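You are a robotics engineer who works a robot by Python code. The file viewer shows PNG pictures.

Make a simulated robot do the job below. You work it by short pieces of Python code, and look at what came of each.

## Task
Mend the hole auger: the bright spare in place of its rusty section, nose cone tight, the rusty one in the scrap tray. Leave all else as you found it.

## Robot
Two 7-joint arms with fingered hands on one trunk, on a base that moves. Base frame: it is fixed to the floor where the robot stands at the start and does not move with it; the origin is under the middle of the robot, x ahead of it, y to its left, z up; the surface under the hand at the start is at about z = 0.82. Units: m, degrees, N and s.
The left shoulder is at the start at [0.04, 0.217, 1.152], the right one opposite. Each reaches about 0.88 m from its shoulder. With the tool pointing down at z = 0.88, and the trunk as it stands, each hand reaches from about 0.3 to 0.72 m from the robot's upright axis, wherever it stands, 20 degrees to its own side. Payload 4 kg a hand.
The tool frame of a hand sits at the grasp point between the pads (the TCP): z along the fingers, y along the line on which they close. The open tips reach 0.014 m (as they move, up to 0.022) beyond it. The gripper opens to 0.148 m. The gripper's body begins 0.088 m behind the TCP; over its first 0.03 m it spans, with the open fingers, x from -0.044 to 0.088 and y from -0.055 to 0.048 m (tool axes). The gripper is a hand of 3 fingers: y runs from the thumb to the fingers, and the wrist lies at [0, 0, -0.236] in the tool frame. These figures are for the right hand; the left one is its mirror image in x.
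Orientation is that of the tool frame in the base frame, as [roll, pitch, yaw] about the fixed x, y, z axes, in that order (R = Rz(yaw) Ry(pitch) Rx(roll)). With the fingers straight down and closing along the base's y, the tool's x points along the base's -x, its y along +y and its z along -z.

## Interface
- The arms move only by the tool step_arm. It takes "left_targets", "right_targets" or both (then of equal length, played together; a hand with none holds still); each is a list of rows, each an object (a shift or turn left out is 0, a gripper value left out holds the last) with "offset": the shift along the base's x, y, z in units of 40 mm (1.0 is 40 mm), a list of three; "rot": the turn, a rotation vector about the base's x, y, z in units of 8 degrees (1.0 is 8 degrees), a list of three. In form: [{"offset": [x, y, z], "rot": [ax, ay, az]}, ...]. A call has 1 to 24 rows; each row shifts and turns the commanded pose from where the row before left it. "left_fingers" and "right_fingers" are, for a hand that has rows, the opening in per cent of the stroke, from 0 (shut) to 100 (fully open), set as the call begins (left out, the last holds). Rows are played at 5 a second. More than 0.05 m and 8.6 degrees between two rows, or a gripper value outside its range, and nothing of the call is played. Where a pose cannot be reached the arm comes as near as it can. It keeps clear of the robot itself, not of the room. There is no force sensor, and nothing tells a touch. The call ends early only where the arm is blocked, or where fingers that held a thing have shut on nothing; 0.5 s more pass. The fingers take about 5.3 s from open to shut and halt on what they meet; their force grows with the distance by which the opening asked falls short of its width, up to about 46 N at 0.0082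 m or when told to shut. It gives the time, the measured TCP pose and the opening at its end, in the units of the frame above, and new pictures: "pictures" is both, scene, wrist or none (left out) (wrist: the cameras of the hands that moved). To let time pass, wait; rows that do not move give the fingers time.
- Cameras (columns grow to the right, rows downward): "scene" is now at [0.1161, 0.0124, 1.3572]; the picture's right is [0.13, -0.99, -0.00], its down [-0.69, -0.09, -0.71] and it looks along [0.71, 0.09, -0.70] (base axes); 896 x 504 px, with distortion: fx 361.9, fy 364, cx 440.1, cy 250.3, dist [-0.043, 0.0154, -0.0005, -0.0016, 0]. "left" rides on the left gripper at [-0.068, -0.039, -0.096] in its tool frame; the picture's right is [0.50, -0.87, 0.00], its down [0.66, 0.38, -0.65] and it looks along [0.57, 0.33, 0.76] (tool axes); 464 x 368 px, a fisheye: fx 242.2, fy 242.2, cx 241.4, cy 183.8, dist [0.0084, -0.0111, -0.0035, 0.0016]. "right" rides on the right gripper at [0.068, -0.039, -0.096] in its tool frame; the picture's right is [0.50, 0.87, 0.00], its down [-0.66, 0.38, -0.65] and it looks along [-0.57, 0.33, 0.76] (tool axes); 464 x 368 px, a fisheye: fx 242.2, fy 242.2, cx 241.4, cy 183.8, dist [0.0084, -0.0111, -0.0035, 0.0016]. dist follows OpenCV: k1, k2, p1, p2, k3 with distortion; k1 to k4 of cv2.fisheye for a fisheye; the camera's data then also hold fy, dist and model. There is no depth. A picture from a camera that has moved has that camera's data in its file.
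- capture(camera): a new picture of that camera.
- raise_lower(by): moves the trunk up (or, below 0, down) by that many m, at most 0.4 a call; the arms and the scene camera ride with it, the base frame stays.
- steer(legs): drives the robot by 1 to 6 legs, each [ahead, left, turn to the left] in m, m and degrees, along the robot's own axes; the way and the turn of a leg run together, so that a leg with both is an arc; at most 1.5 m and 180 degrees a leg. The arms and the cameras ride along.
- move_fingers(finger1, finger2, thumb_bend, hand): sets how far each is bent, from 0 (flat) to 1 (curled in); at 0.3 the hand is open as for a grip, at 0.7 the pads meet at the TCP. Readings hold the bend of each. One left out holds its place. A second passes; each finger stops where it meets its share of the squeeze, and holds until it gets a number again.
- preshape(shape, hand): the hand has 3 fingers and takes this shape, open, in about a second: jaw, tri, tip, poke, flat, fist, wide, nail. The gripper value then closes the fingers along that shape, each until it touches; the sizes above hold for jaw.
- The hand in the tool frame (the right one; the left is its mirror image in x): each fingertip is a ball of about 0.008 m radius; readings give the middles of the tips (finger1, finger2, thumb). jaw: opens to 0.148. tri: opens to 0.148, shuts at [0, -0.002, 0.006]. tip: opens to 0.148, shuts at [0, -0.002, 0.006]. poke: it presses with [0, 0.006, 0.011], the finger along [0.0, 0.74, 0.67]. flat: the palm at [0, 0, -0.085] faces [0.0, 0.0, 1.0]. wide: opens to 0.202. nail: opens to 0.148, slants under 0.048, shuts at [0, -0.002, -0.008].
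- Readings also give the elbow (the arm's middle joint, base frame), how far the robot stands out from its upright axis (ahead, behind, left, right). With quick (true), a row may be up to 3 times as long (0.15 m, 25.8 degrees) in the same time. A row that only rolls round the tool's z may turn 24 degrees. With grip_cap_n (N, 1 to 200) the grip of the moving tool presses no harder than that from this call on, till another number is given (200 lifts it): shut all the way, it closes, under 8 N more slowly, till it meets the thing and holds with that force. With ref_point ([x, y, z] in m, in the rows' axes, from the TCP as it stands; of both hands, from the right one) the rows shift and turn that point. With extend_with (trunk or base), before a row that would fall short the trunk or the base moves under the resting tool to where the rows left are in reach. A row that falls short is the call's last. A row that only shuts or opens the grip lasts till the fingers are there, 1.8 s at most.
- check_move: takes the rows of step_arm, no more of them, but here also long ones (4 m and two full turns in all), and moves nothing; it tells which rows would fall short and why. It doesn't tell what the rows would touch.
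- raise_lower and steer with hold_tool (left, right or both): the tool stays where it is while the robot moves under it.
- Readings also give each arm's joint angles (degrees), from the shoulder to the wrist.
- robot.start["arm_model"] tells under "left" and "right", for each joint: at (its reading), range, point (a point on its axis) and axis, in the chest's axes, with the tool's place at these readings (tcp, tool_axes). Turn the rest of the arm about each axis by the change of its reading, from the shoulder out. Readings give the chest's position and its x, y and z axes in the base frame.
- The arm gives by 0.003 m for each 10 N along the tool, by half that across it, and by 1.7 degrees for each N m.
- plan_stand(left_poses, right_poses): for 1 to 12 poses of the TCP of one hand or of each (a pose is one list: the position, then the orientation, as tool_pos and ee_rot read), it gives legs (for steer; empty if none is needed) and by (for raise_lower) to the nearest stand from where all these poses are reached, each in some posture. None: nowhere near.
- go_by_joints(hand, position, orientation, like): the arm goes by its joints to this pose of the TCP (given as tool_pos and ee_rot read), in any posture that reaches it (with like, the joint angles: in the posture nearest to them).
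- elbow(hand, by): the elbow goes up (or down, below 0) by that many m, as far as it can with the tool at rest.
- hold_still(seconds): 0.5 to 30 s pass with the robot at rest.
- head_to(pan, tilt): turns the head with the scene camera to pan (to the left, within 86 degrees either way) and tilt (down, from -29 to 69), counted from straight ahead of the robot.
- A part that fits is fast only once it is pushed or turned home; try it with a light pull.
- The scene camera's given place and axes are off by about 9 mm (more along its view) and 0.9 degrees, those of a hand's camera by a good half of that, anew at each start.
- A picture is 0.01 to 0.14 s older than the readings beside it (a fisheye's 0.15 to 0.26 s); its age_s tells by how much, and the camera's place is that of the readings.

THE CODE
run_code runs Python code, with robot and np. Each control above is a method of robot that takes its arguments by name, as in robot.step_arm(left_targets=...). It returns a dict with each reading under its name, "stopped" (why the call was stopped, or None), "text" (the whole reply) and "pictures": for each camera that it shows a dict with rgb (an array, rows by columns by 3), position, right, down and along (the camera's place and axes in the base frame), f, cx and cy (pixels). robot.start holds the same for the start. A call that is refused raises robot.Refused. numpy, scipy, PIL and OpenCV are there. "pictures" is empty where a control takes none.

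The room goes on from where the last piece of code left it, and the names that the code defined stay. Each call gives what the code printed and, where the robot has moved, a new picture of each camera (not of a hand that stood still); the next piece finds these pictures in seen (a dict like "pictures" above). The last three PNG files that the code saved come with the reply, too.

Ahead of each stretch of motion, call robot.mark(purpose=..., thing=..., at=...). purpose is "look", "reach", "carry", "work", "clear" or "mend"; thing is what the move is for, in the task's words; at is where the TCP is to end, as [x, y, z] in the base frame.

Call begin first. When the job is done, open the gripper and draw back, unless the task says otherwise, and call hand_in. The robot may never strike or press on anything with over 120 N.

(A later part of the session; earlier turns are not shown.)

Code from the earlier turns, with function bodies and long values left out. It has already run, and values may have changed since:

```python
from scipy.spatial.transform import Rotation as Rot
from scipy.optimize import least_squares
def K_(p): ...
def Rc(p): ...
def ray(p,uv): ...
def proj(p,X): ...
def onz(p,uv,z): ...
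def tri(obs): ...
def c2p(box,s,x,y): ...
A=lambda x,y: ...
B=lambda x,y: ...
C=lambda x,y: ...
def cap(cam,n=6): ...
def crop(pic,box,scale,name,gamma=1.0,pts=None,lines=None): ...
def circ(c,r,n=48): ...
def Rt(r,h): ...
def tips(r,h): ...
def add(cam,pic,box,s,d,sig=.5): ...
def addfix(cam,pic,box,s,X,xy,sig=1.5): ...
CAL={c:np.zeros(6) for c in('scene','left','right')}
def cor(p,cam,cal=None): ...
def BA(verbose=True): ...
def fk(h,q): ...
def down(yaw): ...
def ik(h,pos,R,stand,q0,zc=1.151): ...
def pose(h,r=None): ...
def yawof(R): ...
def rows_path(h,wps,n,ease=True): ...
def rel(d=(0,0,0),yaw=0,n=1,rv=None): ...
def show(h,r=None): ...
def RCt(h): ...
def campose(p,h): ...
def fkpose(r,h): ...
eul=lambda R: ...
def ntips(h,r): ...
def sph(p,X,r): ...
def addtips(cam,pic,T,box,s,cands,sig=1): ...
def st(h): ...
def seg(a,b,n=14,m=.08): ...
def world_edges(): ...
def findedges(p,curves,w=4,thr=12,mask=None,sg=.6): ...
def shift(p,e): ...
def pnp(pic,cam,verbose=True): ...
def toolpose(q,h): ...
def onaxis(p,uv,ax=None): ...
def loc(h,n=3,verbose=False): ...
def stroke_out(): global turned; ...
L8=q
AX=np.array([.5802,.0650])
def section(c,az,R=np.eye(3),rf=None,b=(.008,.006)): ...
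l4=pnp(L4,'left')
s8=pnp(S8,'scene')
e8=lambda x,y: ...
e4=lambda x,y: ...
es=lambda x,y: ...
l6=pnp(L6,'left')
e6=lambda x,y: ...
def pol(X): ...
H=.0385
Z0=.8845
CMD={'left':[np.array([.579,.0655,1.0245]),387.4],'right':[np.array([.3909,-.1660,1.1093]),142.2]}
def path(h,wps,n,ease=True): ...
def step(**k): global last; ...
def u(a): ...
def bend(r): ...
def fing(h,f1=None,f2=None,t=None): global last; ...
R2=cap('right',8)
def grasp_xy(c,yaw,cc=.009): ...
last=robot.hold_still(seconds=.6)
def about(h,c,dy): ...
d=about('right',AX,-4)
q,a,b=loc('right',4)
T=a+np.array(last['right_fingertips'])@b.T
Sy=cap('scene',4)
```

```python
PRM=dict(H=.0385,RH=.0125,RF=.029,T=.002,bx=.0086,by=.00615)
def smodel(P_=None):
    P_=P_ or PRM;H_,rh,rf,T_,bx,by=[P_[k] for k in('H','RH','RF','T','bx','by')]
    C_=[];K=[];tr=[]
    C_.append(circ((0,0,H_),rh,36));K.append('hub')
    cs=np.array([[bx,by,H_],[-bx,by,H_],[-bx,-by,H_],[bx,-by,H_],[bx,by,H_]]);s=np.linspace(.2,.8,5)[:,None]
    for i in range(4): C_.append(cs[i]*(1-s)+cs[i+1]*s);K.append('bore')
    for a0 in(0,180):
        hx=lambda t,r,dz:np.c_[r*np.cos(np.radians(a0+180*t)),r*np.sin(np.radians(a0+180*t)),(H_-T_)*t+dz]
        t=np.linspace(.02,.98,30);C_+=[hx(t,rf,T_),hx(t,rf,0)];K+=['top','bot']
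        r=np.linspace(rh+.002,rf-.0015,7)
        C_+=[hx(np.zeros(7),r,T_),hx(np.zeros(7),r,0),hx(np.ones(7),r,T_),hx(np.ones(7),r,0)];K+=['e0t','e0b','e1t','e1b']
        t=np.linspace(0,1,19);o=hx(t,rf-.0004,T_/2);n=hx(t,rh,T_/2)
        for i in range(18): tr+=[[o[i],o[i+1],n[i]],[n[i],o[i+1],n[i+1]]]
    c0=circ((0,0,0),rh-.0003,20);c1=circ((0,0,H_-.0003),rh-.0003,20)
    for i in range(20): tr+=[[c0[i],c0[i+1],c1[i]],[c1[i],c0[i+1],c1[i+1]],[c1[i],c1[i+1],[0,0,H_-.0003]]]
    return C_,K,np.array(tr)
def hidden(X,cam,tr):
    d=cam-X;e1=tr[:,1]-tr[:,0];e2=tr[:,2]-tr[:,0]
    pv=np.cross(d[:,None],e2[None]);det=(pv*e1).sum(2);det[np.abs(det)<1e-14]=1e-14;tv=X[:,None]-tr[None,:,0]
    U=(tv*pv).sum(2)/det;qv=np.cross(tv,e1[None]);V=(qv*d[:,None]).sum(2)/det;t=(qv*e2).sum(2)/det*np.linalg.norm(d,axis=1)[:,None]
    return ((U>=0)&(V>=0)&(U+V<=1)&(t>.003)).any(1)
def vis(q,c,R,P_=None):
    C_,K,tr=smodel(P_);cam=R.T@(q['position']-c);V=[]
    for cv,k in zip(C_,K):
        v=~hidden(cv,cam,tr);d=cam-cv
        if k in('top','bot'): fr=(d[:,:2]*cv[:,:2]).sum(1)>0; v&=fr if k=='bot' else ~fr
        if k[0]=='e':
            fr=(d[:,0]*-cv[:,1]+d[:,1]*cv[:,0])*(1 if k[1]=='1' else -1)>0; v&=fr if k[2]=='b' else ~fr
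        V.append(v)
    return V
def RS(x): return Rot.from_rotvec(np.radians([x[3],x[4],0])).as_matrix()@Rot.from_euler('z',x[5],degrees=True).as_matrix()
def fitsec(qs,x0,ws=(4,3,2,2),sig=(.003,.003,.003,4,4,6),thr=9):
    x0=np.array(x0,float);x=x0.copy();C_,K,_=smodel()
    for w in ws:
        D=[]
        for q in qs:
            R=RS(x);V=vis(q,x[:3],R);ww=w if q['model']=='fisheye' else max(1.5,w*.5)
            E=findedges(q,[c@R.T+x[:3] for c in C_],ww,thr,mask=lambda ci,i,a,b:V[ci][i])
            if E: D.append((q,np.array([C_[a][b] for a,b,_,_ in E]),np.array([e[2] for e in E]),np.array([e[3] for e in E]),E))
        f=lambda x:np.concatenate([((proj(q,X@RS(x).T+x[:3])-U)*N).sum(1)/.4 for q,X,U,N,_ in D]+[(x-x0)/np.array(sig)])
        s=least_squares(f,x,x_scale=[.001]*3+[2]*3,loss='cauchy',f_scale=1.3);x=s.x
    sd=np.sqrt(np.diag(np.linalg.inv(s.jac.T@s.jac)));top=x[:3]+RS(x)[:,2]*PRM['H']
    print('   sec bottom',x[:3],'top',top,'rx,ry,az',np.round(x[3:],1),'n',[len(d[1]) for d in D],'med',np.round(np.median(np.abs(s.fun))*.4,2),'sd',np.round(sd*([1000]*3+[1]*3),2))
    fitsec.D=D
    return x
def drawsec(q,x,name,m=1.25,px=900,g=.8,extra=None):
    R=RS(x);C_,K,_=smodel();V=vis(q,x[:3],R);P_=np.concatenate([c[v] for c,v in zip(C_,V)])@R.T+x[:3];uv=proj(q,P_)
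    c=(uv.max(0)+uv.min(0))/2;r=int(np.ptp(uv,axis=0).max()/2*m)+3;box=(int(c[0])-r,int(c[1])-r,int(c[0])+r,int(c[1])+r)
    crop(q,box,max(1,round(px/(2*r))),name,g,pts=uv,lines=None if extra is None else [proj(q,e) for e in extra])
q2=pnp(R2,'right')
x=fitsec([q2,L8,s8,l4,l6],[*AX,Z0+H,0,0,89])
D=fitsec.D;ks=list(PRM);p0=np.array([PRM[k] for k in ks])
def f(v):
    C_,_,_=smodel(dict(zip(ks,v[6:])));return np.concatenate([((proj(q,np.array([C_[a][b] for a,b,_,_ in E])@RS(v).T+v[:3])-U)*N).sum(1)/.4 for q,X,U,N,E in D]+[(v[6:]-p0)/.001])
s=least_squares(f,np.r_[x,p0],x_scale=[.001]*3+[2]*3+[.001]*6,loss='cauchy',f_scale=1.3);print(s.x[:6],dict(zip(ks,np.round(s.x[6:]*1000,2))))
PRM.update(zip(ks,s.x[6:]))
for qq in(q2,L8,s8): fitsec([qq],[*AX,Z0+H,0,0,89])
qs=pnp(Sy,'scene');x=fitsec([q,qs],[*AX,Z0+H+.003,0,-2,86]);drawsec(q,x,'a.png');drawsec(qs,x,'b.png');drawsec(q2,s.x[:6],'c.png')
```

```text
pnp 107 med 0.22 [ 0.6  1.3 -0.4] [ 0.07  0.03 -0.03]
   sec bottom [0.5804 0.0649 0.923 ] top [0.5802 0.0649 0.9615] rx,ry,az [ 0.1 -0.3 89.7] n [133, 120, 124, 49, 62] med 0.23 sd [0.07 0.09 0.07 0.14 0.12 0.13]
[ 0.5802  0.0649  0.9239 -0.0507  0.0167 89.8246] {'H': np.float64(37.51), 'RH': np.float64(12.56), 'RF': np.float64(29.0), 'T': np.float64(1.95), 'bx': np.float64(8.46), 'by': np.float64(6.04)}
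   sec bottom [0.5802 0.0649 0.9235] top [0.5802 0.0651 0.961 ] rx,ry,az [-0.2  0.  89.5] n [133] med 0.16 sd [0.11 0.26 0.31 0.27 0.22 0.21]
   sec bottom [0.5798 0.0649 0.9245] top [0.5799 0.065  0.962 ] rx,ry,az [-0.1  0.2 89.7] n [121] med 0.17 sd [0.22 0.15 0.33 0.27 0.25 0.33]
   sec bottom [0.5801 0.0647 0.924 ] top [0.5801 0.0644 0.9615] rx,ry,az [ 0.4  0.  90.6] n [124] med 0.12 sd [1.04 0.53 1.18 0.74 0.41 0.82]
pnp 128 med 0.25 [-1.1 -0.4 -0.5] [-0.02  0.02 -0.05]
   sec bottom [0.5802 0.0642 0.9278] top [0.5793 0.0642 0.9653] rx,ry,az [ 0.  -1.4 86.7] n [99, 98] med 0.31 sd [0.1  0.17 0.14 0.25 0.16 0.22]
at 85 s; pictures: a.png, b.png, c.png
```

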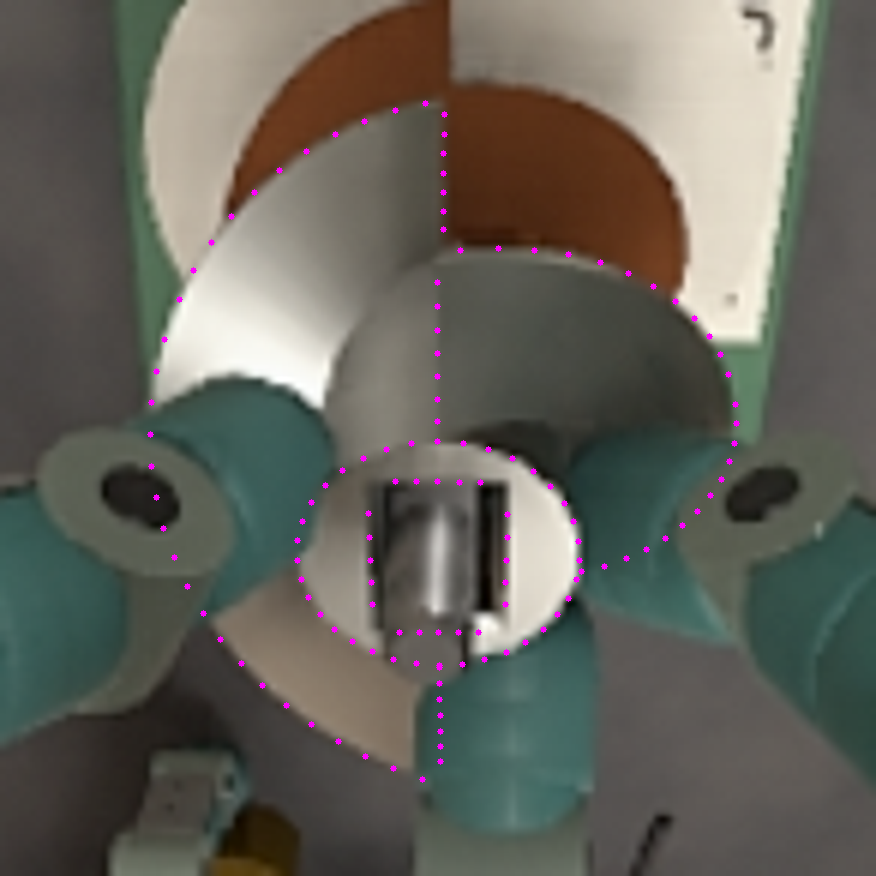

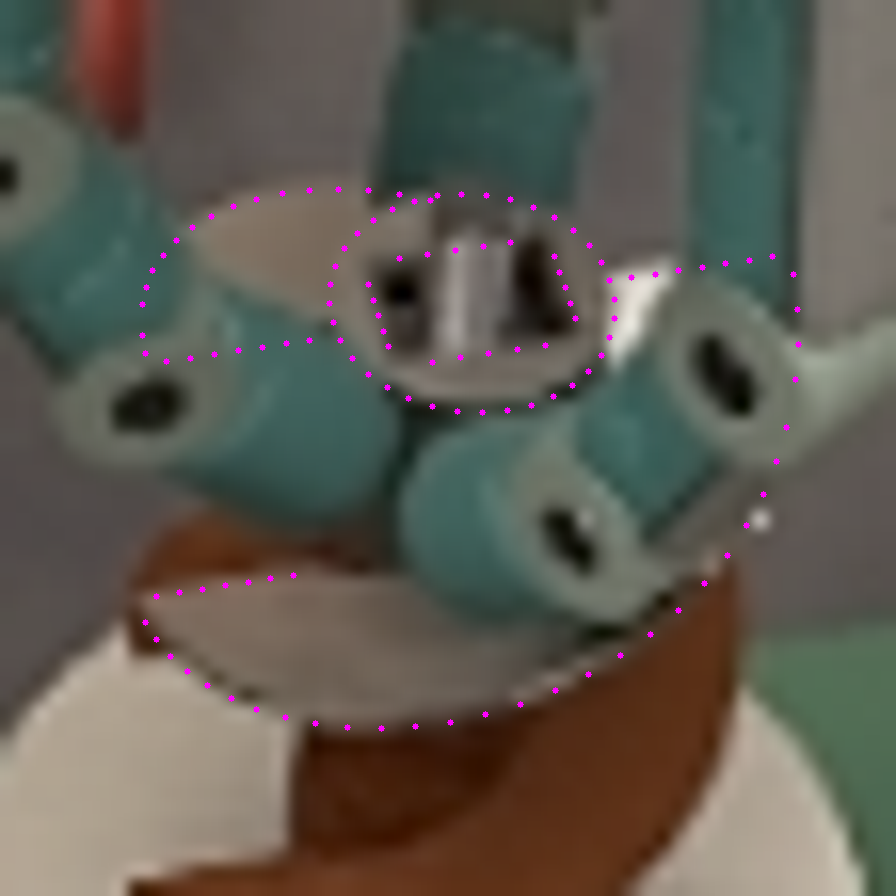

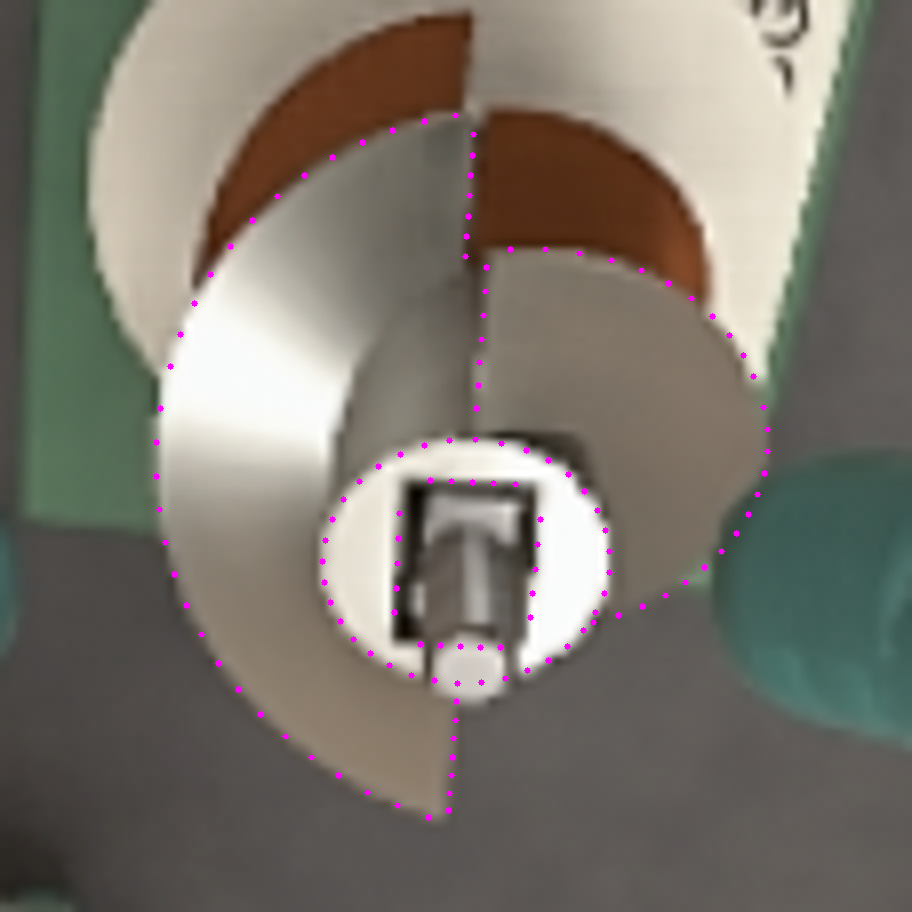

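```python
H=PRM['H'];Z1=.9239;Z0=Z1-H
def look(h,x0,names=('a.png','b.png'),n=4,scene=True,**k):
    q,a,b=loc(h,n);qs=pnp(cap('scene',n),'scene',False);x=fitsec([q,qs] if scene else [q],x0,**k)
    drawsec(q,x,names[0],m=1.5);drawsec(qs,x,names[1],m=1.8)
    look.rel=(b.T@(x[:3]-a),b.T@RS(x));look.q=q;look.qs=qs;look.ab=(a,b)
    print('   in hand',look.rel[0]*1000,np.round(np.degrees(look.rel[1][:2,2]),1))
    return x
def predict(h,rel_):
    a,b=pose(h);R=b@rel_[1];z=R[:,2];return [*(a+b@rel_[0]),np.degrees(-z[1]),np.degrees(z[0]),yawof(R)]
step(right_targets=rel((.0008,.0008,.004),rv=(0,1,-1),n=2)+rel((0,0,.014),n=3)+rel(n=1))
x=look('right',x+[.0003,.0006,last['right_tool_pos'][2]-.9665,0,0,-1])
```

```text
t 86.4 stopped None right [0.577, 0.0705, 0.9849] [179.2, -0.9, -123.6] w 0.0201 bend [0.65, 0.69, 0.62] 
  tips [[0.0115, 0.0114, 0.0085], [-0.0062, 0.0096, 0.0053], [0.0001, -0.0216, 0.0054]] q [104.7, -9.7, -95.6, 78.7, -106.2, 103.8, 50.4]
   cmd [array([0.5779, 0.0694, 0.986 ]), np.float64(236.0)]
   loc right [0.5764 0.0709 0.9836] [ 179.41   -1.23 -123.58]
   sec bottom [0.5809 0.063  0.9471] top [0.5788 0.0646 0.9845] rx,ry,az [-2.4 -3.2 85.4] n [92, 94] med 0.35 sd [0.15 0.23 0.16 0.3  0.24 0.38]
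   in hand [ 3.2955 -8.561  36.52  ] [1.  4.6]
at 86 s; pictures: scene, right, a.png, b.png
```

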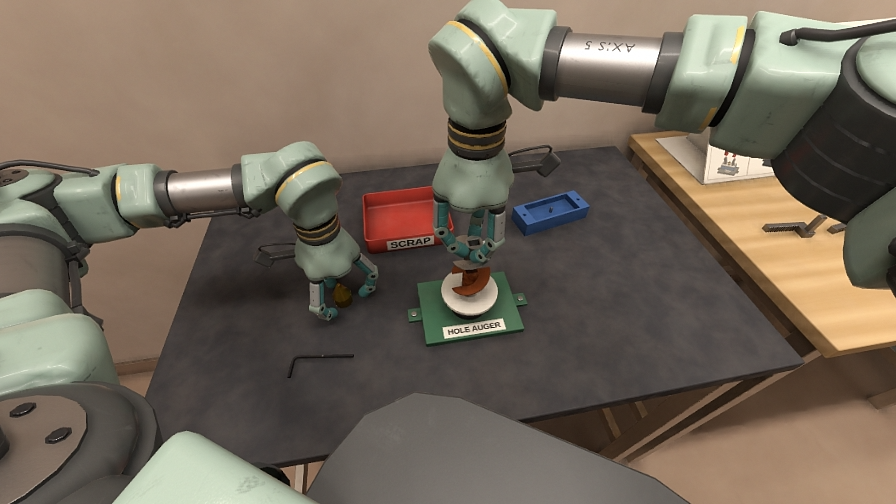

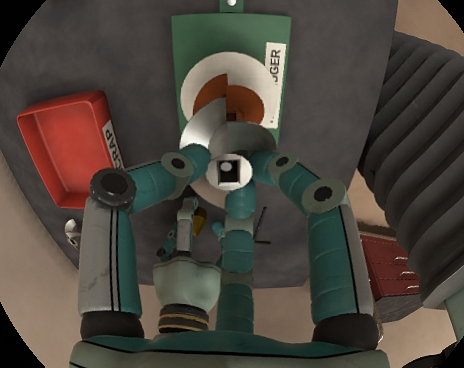

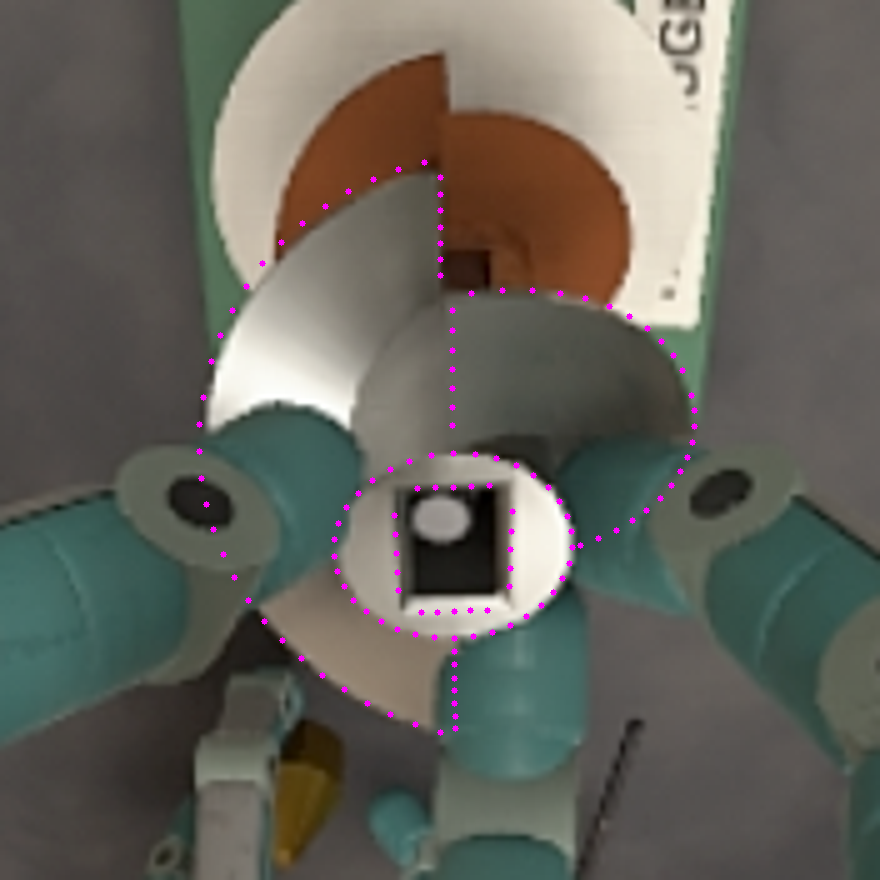

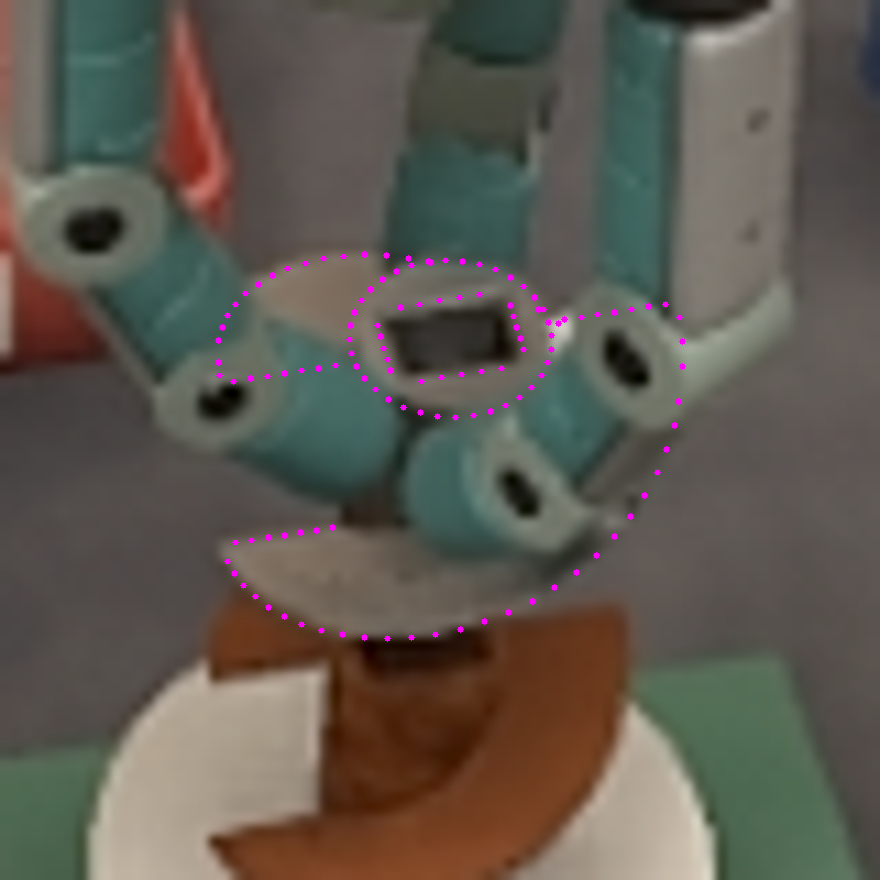

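```python
rl=look.rel
step(right_targets=rel((0,0,.016),n=3)+rel((0,0,.026),n=3)+rel(n=2))
x=look('right',predict('right',rl),ws=(6,4,3,2,2))
x=fitsec([look.q],x)
```

```text
t 88.0 stopped None right [0.5764, 0.0709, 1.0288] [179.1, -0.9, -123.6] w 0.0201 bend [0.65, 0.69, 0.62] 
  tips [[0.0119, 0.0121, 0.0084], [-0.0062, 0.0096, 0.0053], [0.0005, -0.0207, 0.0048]] q [109.3, -9.9, -94.0, 76.3, -103.5, 107.3, 46.9]
   cmd [array([0.5779, 0.0694, 1.028 ]), np.float64(236.0)]
   loc right [0.5761 0.0707 1.0277] [ 179.17   -0.96 -123.66]
   sec bottom [0.58   0.0645 0.9904] top [0.578  0.0651 1.0279] rx,ry,az [-1.  -3.1 86.9] n [91, 89] med 0.32 sd [0.12 0.19 0.15 0.25 0.2  0.29]
   in hand [ 2.3767 -7.2291 37.1948] [1.9 4. ]
   sec bottom [0.5802 0.0652 0.9895] top [0.578  0.0658 1.0269] rx,ry,az [-0.8 -3.4 86.8] n [91] med 0.16 sd [0.12 0.23 0.21 0.26 0.22 0.28]
at 88 s; pictures: scene, right, a.png, b.png
```

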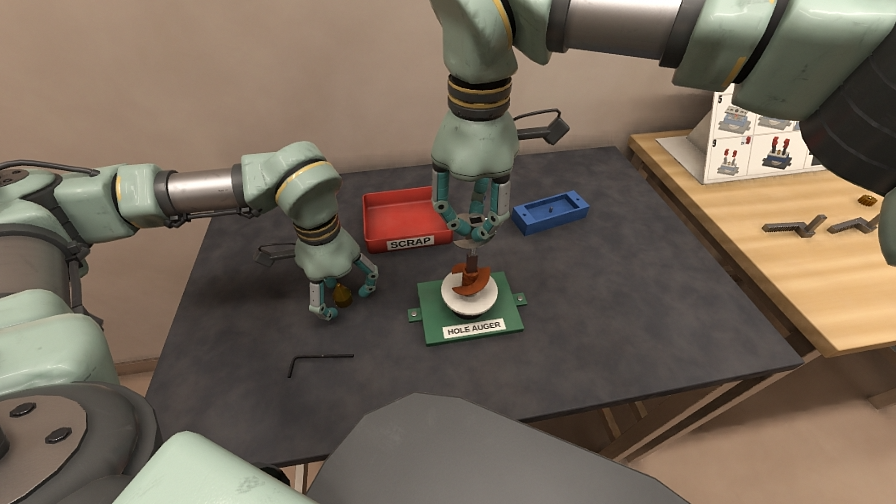

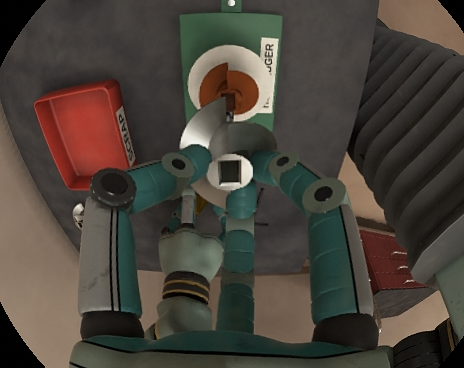

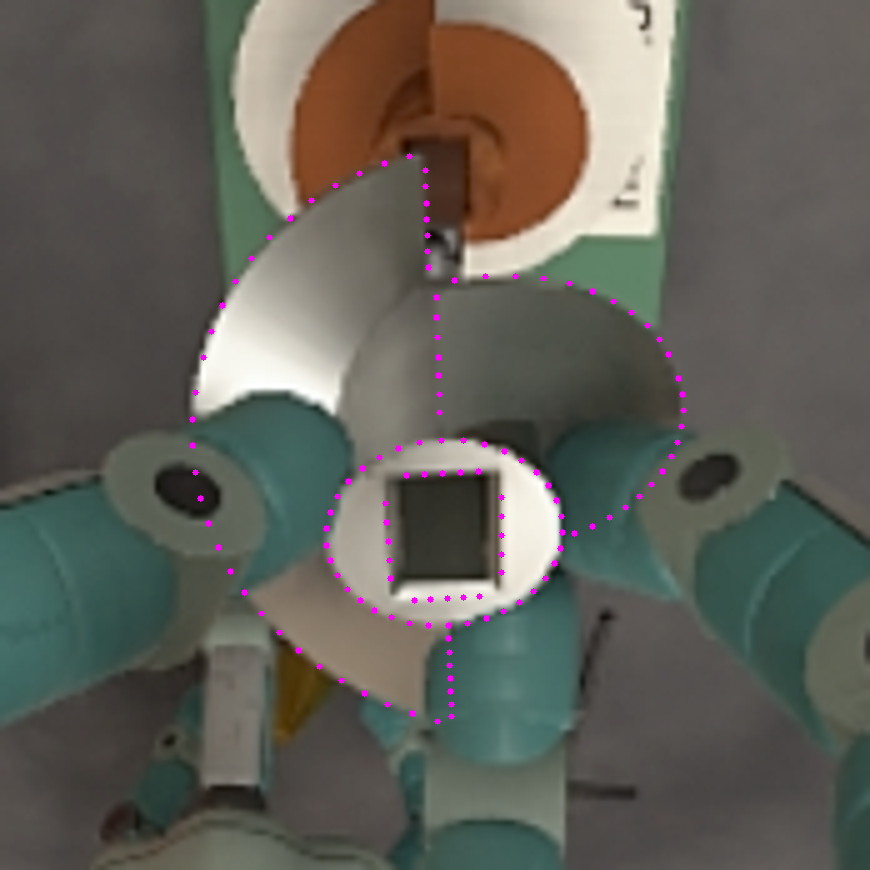

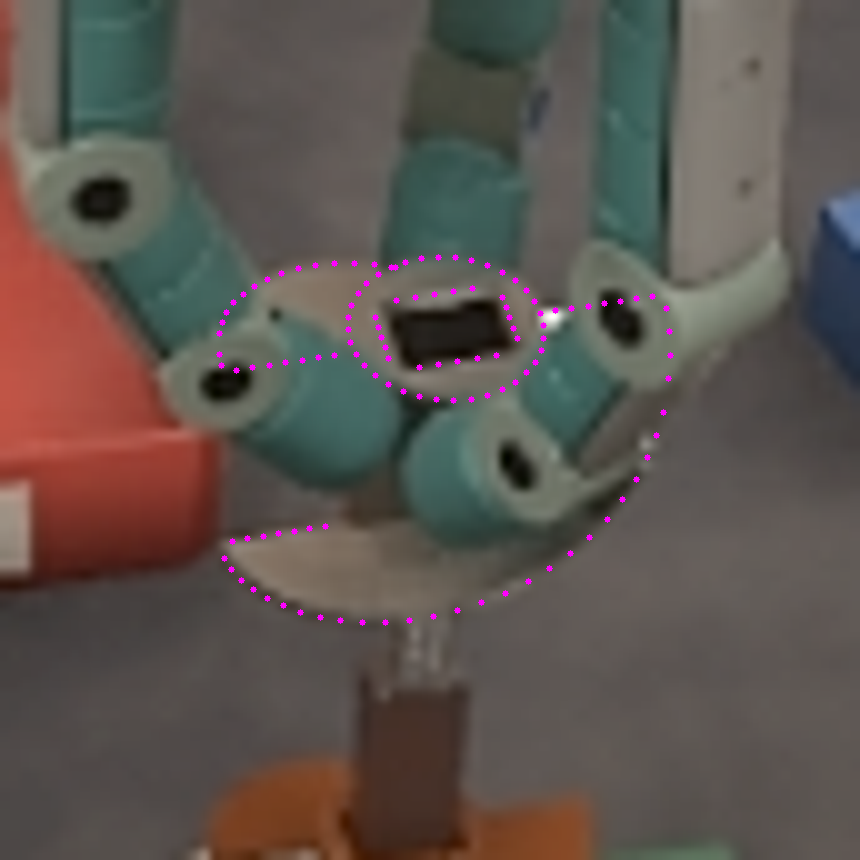

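```python
relU=look.rel;cmdU=[CMD['right'][0].copy(),CMD['right'][1]];xU=x.copy()
xr=fitsec([look.q,look.qs],[*AX,Z0,0,0,88])
yL=xr[5]+58+90;gL=grasp_xy(AX,yL,.0135);print(yL,gL)
rr=path('right',[(.45,(.568,-.06,1.01),236),(1,(.55,-.165,.875),236)],15)+rel(n=7)
lr=path('left',[(.22,(.65,.27,.895),295),(.6,(.622,.19,.995),266),(.85,(.58,.097,1.012),243),(1,(*gL,1.0),yL)],21)+rel(n=1)
c=robot.check_move(left_targets=lr,right_targets=rr)['text'];print(c)
if c.startswith('every row'):
    robot.mark(purpose='reach',thing='rusty section',at=[float(gL[0]),float(gL[1]),.923])
    step(left_targets=lr,right_targets=rr)
    PRE=np.array([.013,.013,.038])
    fing('left',*PRE)
    xr=look('left',xr);a,b=look.ab;print([pol(t) for t in a+np.array(last['left_fingertips'])@b.T])
    show('right');q=cor(cap('right',4),'right');x=fitsec([q],predict('right',relU),ws=(6,4,3,2));a,b=toolpose(q,'right');print(b.T@(x[:3]-a)*1000,np.degrees((b.T@RS(x))[:2,2]));drawsec(q,x,'c.png')
```

```text
sec bottom [0.5802 0.0646 0.8857] top [0.5803 0.065  0.9232] rx,ry,az [-0.6  0.2 88.4] n [102, 114] med 0.17 sd [0.12 0.15 0.17 0.25 0.22 0.25]
236.4283196734756 [0.569  0.0725]
every row is in reach
left fingertips at the last pose, as now bent (base frame): [[0.572, 0.105, 0.994], [0.538, 0.055, 0.995], [0.599, 0.051, 0.994]]
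right fingertips at the last pose, as now bent (base frame): [[0.532, -0.167, 0.867], [0.544, -0.154, 0.869], [0.566, -0.176, 0.87]]
t 92.6 stopped None left [0.5695, 0.0697, 1.0001] [179.6, 0.5, -123.5] w 0.0558 bend [0.55, 0.55, 0.55] 
  tips [[-0.031, 0.017, 0.0057], [0.0309, 0.018, 0.0047], [0.0001, -0.0361, 0.007]] q [94.5, 36.2, -79.0, 116.7, -124.8, 125.8, 41.5]
   cmd [array([0.569 , 0.0725, 1.    ]), np.float64(236.4283196734756)]
t 92.6 stopped None right [0.5483, -0.1647, 0.8746] [179.2, -0.9, -123.6] w 0.02 bend [0.64, 0.69, 0.62] 
  tips [[0.0119, 0.0121, 0.0084], [-0.0062, 0.0096, 0.0053], [0.0005, -0.0207, 0.0048]] q [93.8, 14.8, -104.1, 79.6, -112.1, 94.3, 31.4]
   cmd [array([ 0.55 , -0.165,  0.875]), np.float64(236.0)]
t 93.7 stopped None left [0.5695, 0.0698, 1.0003] [179.7, 0.4, -123.7] w 0.0329 bend [0.67, 0.66, 0.53] 
  tips [[-0.0118, 0.0072, 0.0052], [0.0125, 0.007, 0.0064], [0.0002, -0.0391, 0.0061]] q [94.6, 36.2, -79.0, 116.8, -124.8, 125.8, 41.5]
   loc left [0.5709 0.0722 1.0007] [ 179.77    0.23 -123.64]
   sec bottom [0.5804 0.0652 0.8856] top [0.5802 0.065  0.9231] rx,ry,az [ 0.2 -0.3 88.9] n [111, 113] med 0.24 sd [0.11 0.12 0.13 0.24 0.21 0.26]
   in hand [  1.0324 -12.2764 115.0647] [0.1 0.4]
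[array([ 22.8, 112.6, 995.6]), array([ 22.1, 178.1, 994.3]), array([ 27.4, -32.2, 994.5])]
t 93.7 stopped None right [0.5482, -0.1647, 0.8747] [179.2, -0.9, -123.6] w 0.02 bend [0.64, 0.69, 0.62] 
  tips [[0.0119, 0.0121, 0.0084], [-0.0062, 0.0096, 0.0053], [0.0005, -0.0207, 0.0048]] q [93.8, 14.8, -104.1, 79.6, -112.1, 94.3, 31.4]
   sec bottom [ 0.5509 -0.1693  0.8369] top [ 0.5485 -0.1688  0.8744] rx,ry,az [-0.8 -3.7 86.7] n [86] med 0.15 sd [0.14 0.2  0.24 0.21 0.23 0.3 ]
[ 1.1956 -6.9806 38.5766] [2.2238 4.4776]
at 94 s; pictures: scene, right, left, a.png, b.png, c.png
```

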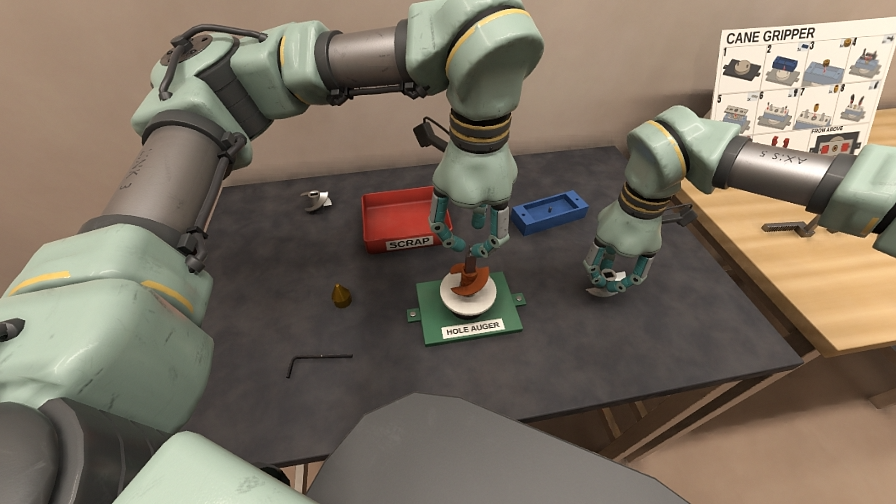

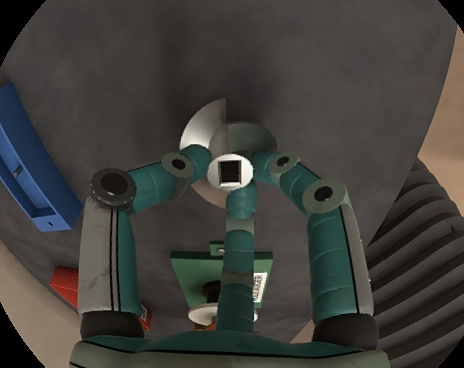

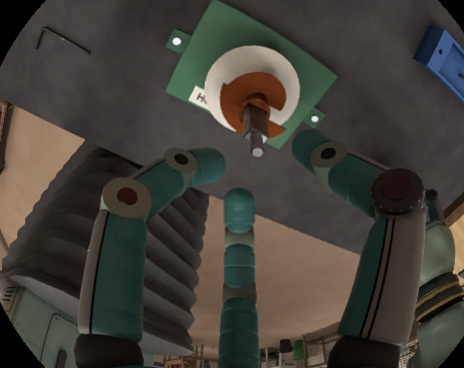

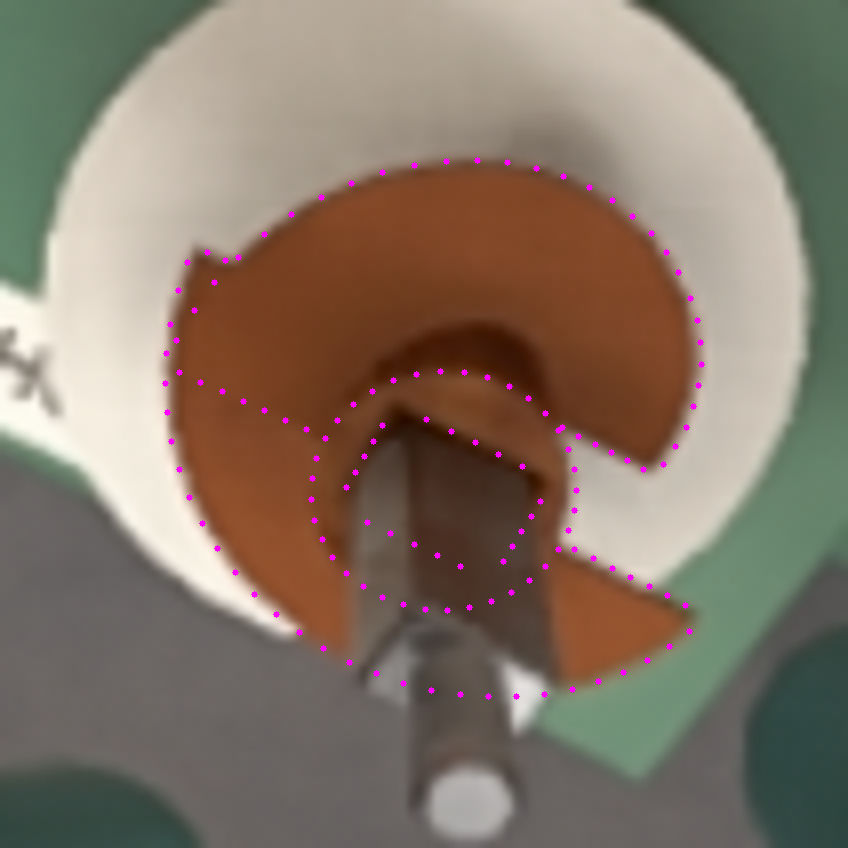

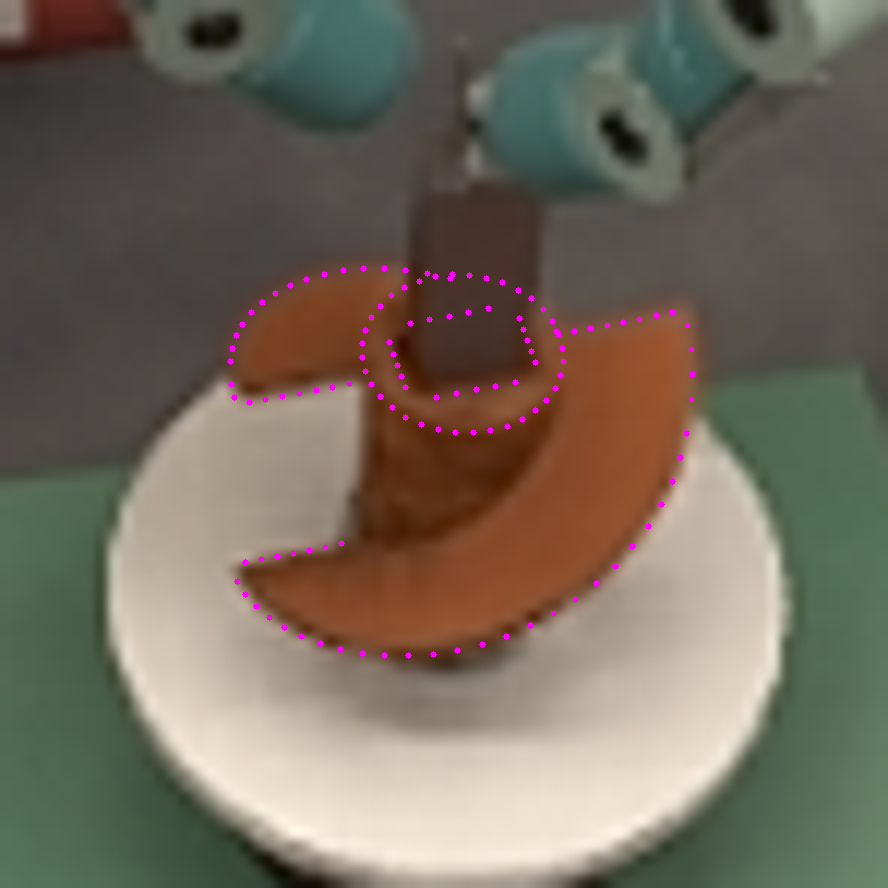

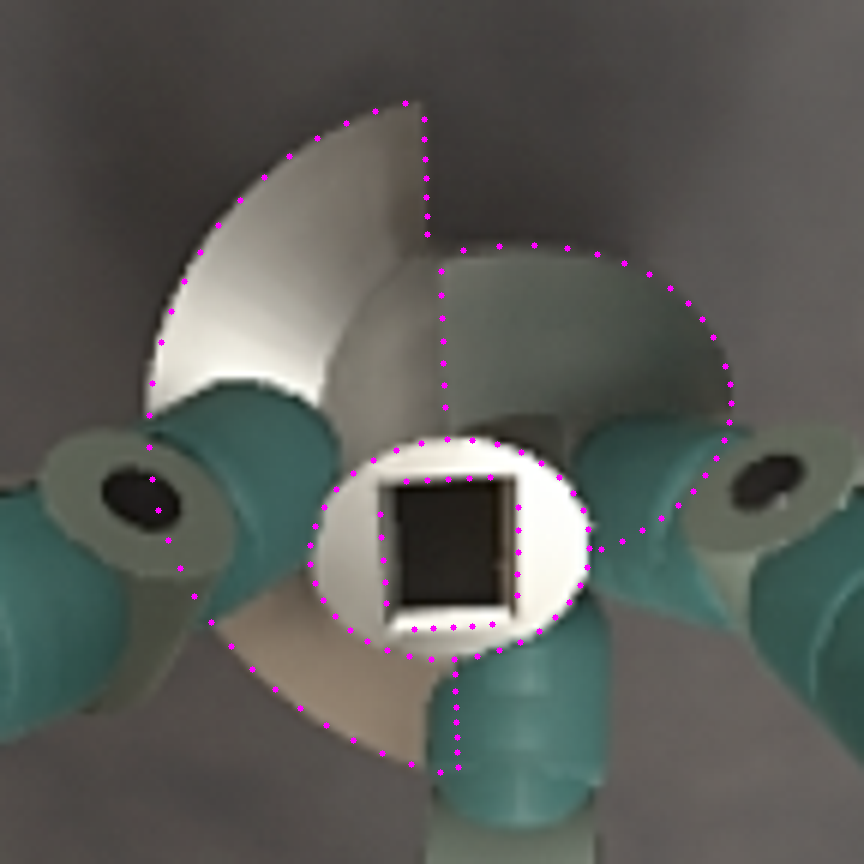

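```python
CAL['left'][:3]+=[0,-.0009,-.0008];Z0=.8857;LSH=look.q
step(left_targets=rel((-.0008,.0008,-.054),n=5)+rel((0,0,-.0245),n=4)+rel(n=1),grip_cap_n=25)
xr=look('left',xr);a,b=look.ab;print([pol(t) for t in a+np.array(last['left_fingertips'])@b.T]);afree=a.copy()
```

```text
t 96.2 stopped None left [0.5682, 0.0719, 0.9213] [179.8, 0.4, -123.6] w 0.0325 bend [0.67, 0.68, 0.53] 
  tips [[-0.0118, 0.0072, 0.0052], [0.0108, 0.0057, 0.0047], [0.0002, -0.0391, 0.0061]] q [85.3, 37.1, -82.4, 119.2, -131.2, 118.8, 45.7]
   cmd [array([0.5682, 0.0733, 0.9215]), np.float64(236.4283196734756)]
   loc left [0.5687 0.0729 0.9227] [ 179.69    0.14 -123.71]
   sec bottom [0.5803 0.065  0.886 ] top [0.5802 0.065  0.9235] rx,ry,az [-0.1 -0.1 89.3] n [92, 97] med 0.3 sd [0.1  0.11 0.1  0.19 0.15 0.18]
   in hand [  0.2288 -14.2406  36.6382] [-0.2  0.5]
[array([ 24.3, 116.9, 917.6]), array([ 22.4, 174.7, 918. ]), array([ 25.1, -33.8, 916.4])]
at 96 s; pictures: scene, left, a.png, b.png
```

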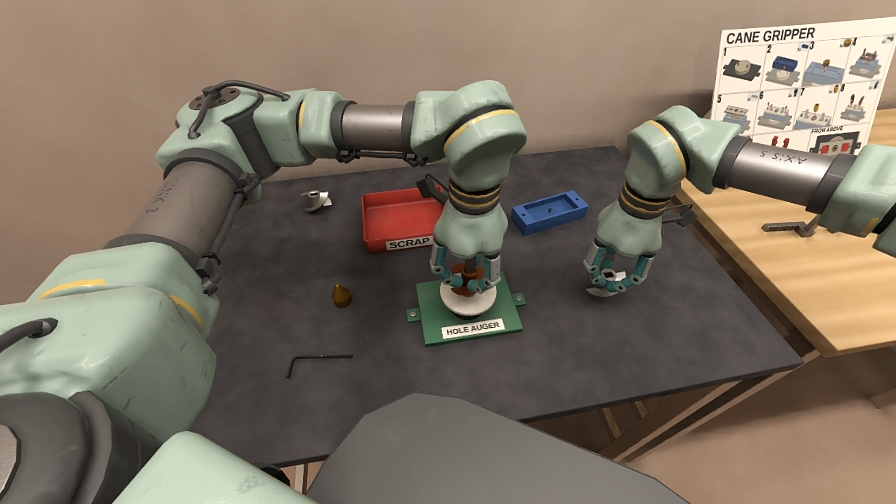

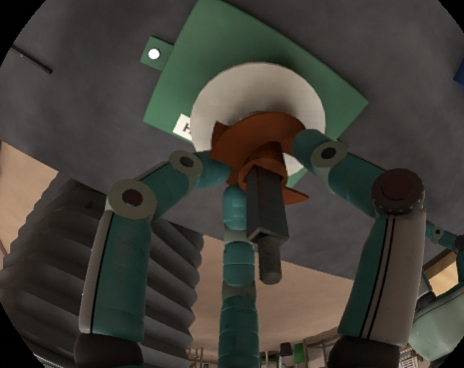

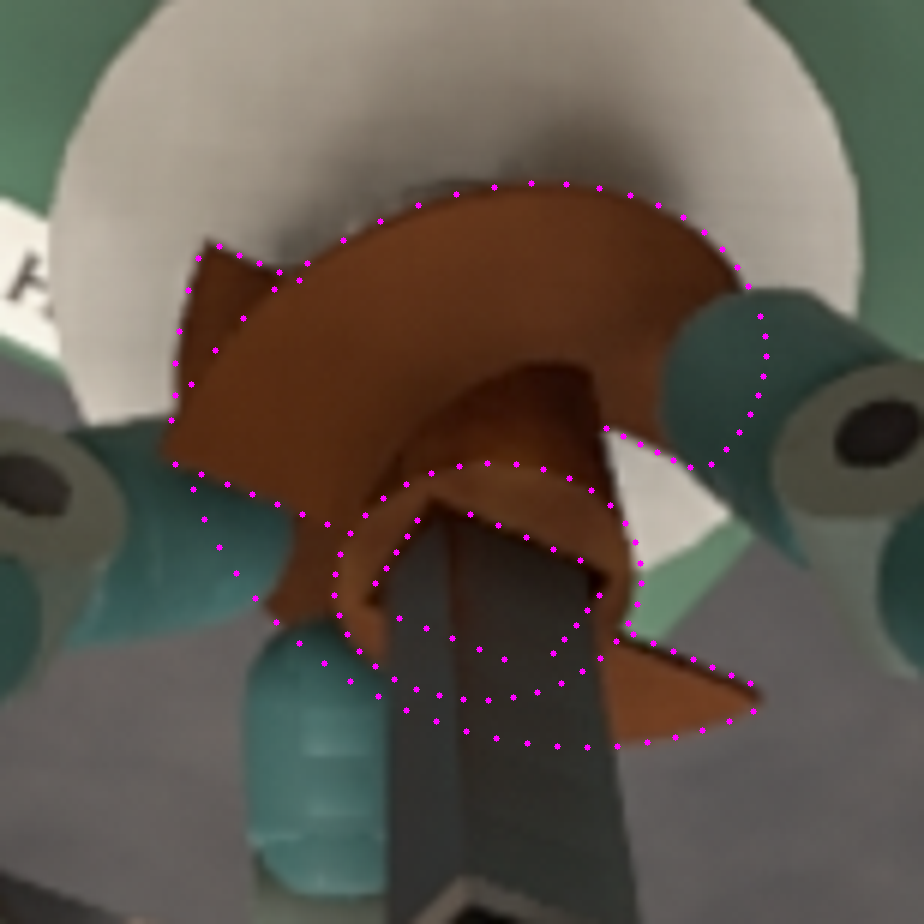

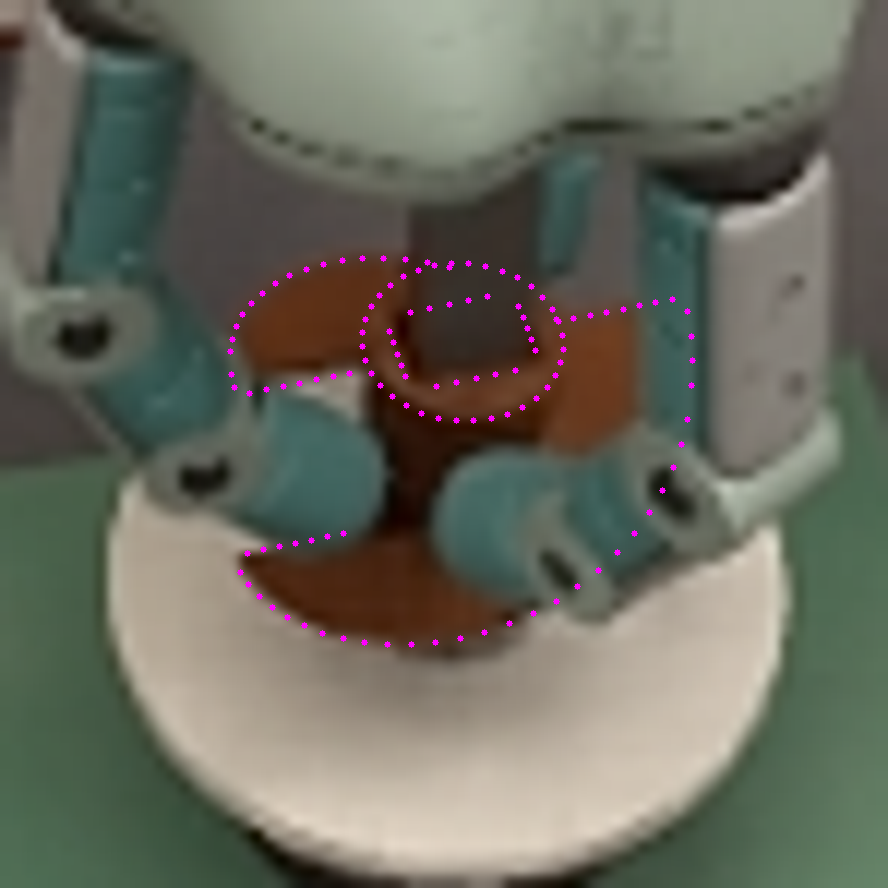

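```python
d=.0052*u(yL+90)
step(left_targets=rel((d[0],d[1],0),n=1))
fing('left',.010,.010,.0235)
xr=look('left',xr);a,b=look.ab;print([pol(t) for t in a+np.array(last['left_fingertips'])@b.T],(a-CMD['left'][0])*1000)
```

```text
t 97.0 stopped None left [0.5724, 0.0703, 0.923] [179.5, 0.4, -123.7] w 0.0333 bend [0.67, 0.67, 0.53] 
  tips [[-0.0118, 0.0072, 0.0052], [0.0114, 0.0088, 0.0061], [0.0002, -0.0391, 0.0061]] q [85.5, 36.9, -82.5, 118.1, -130.9, 118.7, 44.7]
   cmd [array([0.5725, 0.0704, 0.9215]), np.float64(236.4283196734756)]
t 98.4 stopped None left [0.5713, 0.0675, 0.924] [179.6, 0.3, -123.8] w 0.0203 bend [0.67, 0.69, 0.58] 
  tips [[-0.0115, 0.0064, 0.0064], [0.0071, 0.0058, 0.0071], [0.0009, -0.0273, 0.0043]] q [85.6, 36.8, -82.4, 118.0, -130.8, 118.7, 44.7]
   loc left [0.5716 0.0692 0.9239] [ 179.5     0.31 -123.71]
   sec bottom [0.5805 0.0648 0.8853] top [0.5802 0.0648 0.9228] rx,ry,az [ 0.1 -0.4 87.1] n [85, 83] med 0.3 sd [0.12 0.14 0.12 0.23 0.21 0.26]
   in hand [ -1.0373 -10.1956  38.5745] [-0.   0.8]
[array([ 19. , 113.6, 917.6]), array([ 17.5, 174.7, 916.8]), array([ 17.8, -40.6, 919.4])] [-0.9232 -1.1422  2.4173]
at 98 s; pictures: scene, left, a.png, b.png
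```

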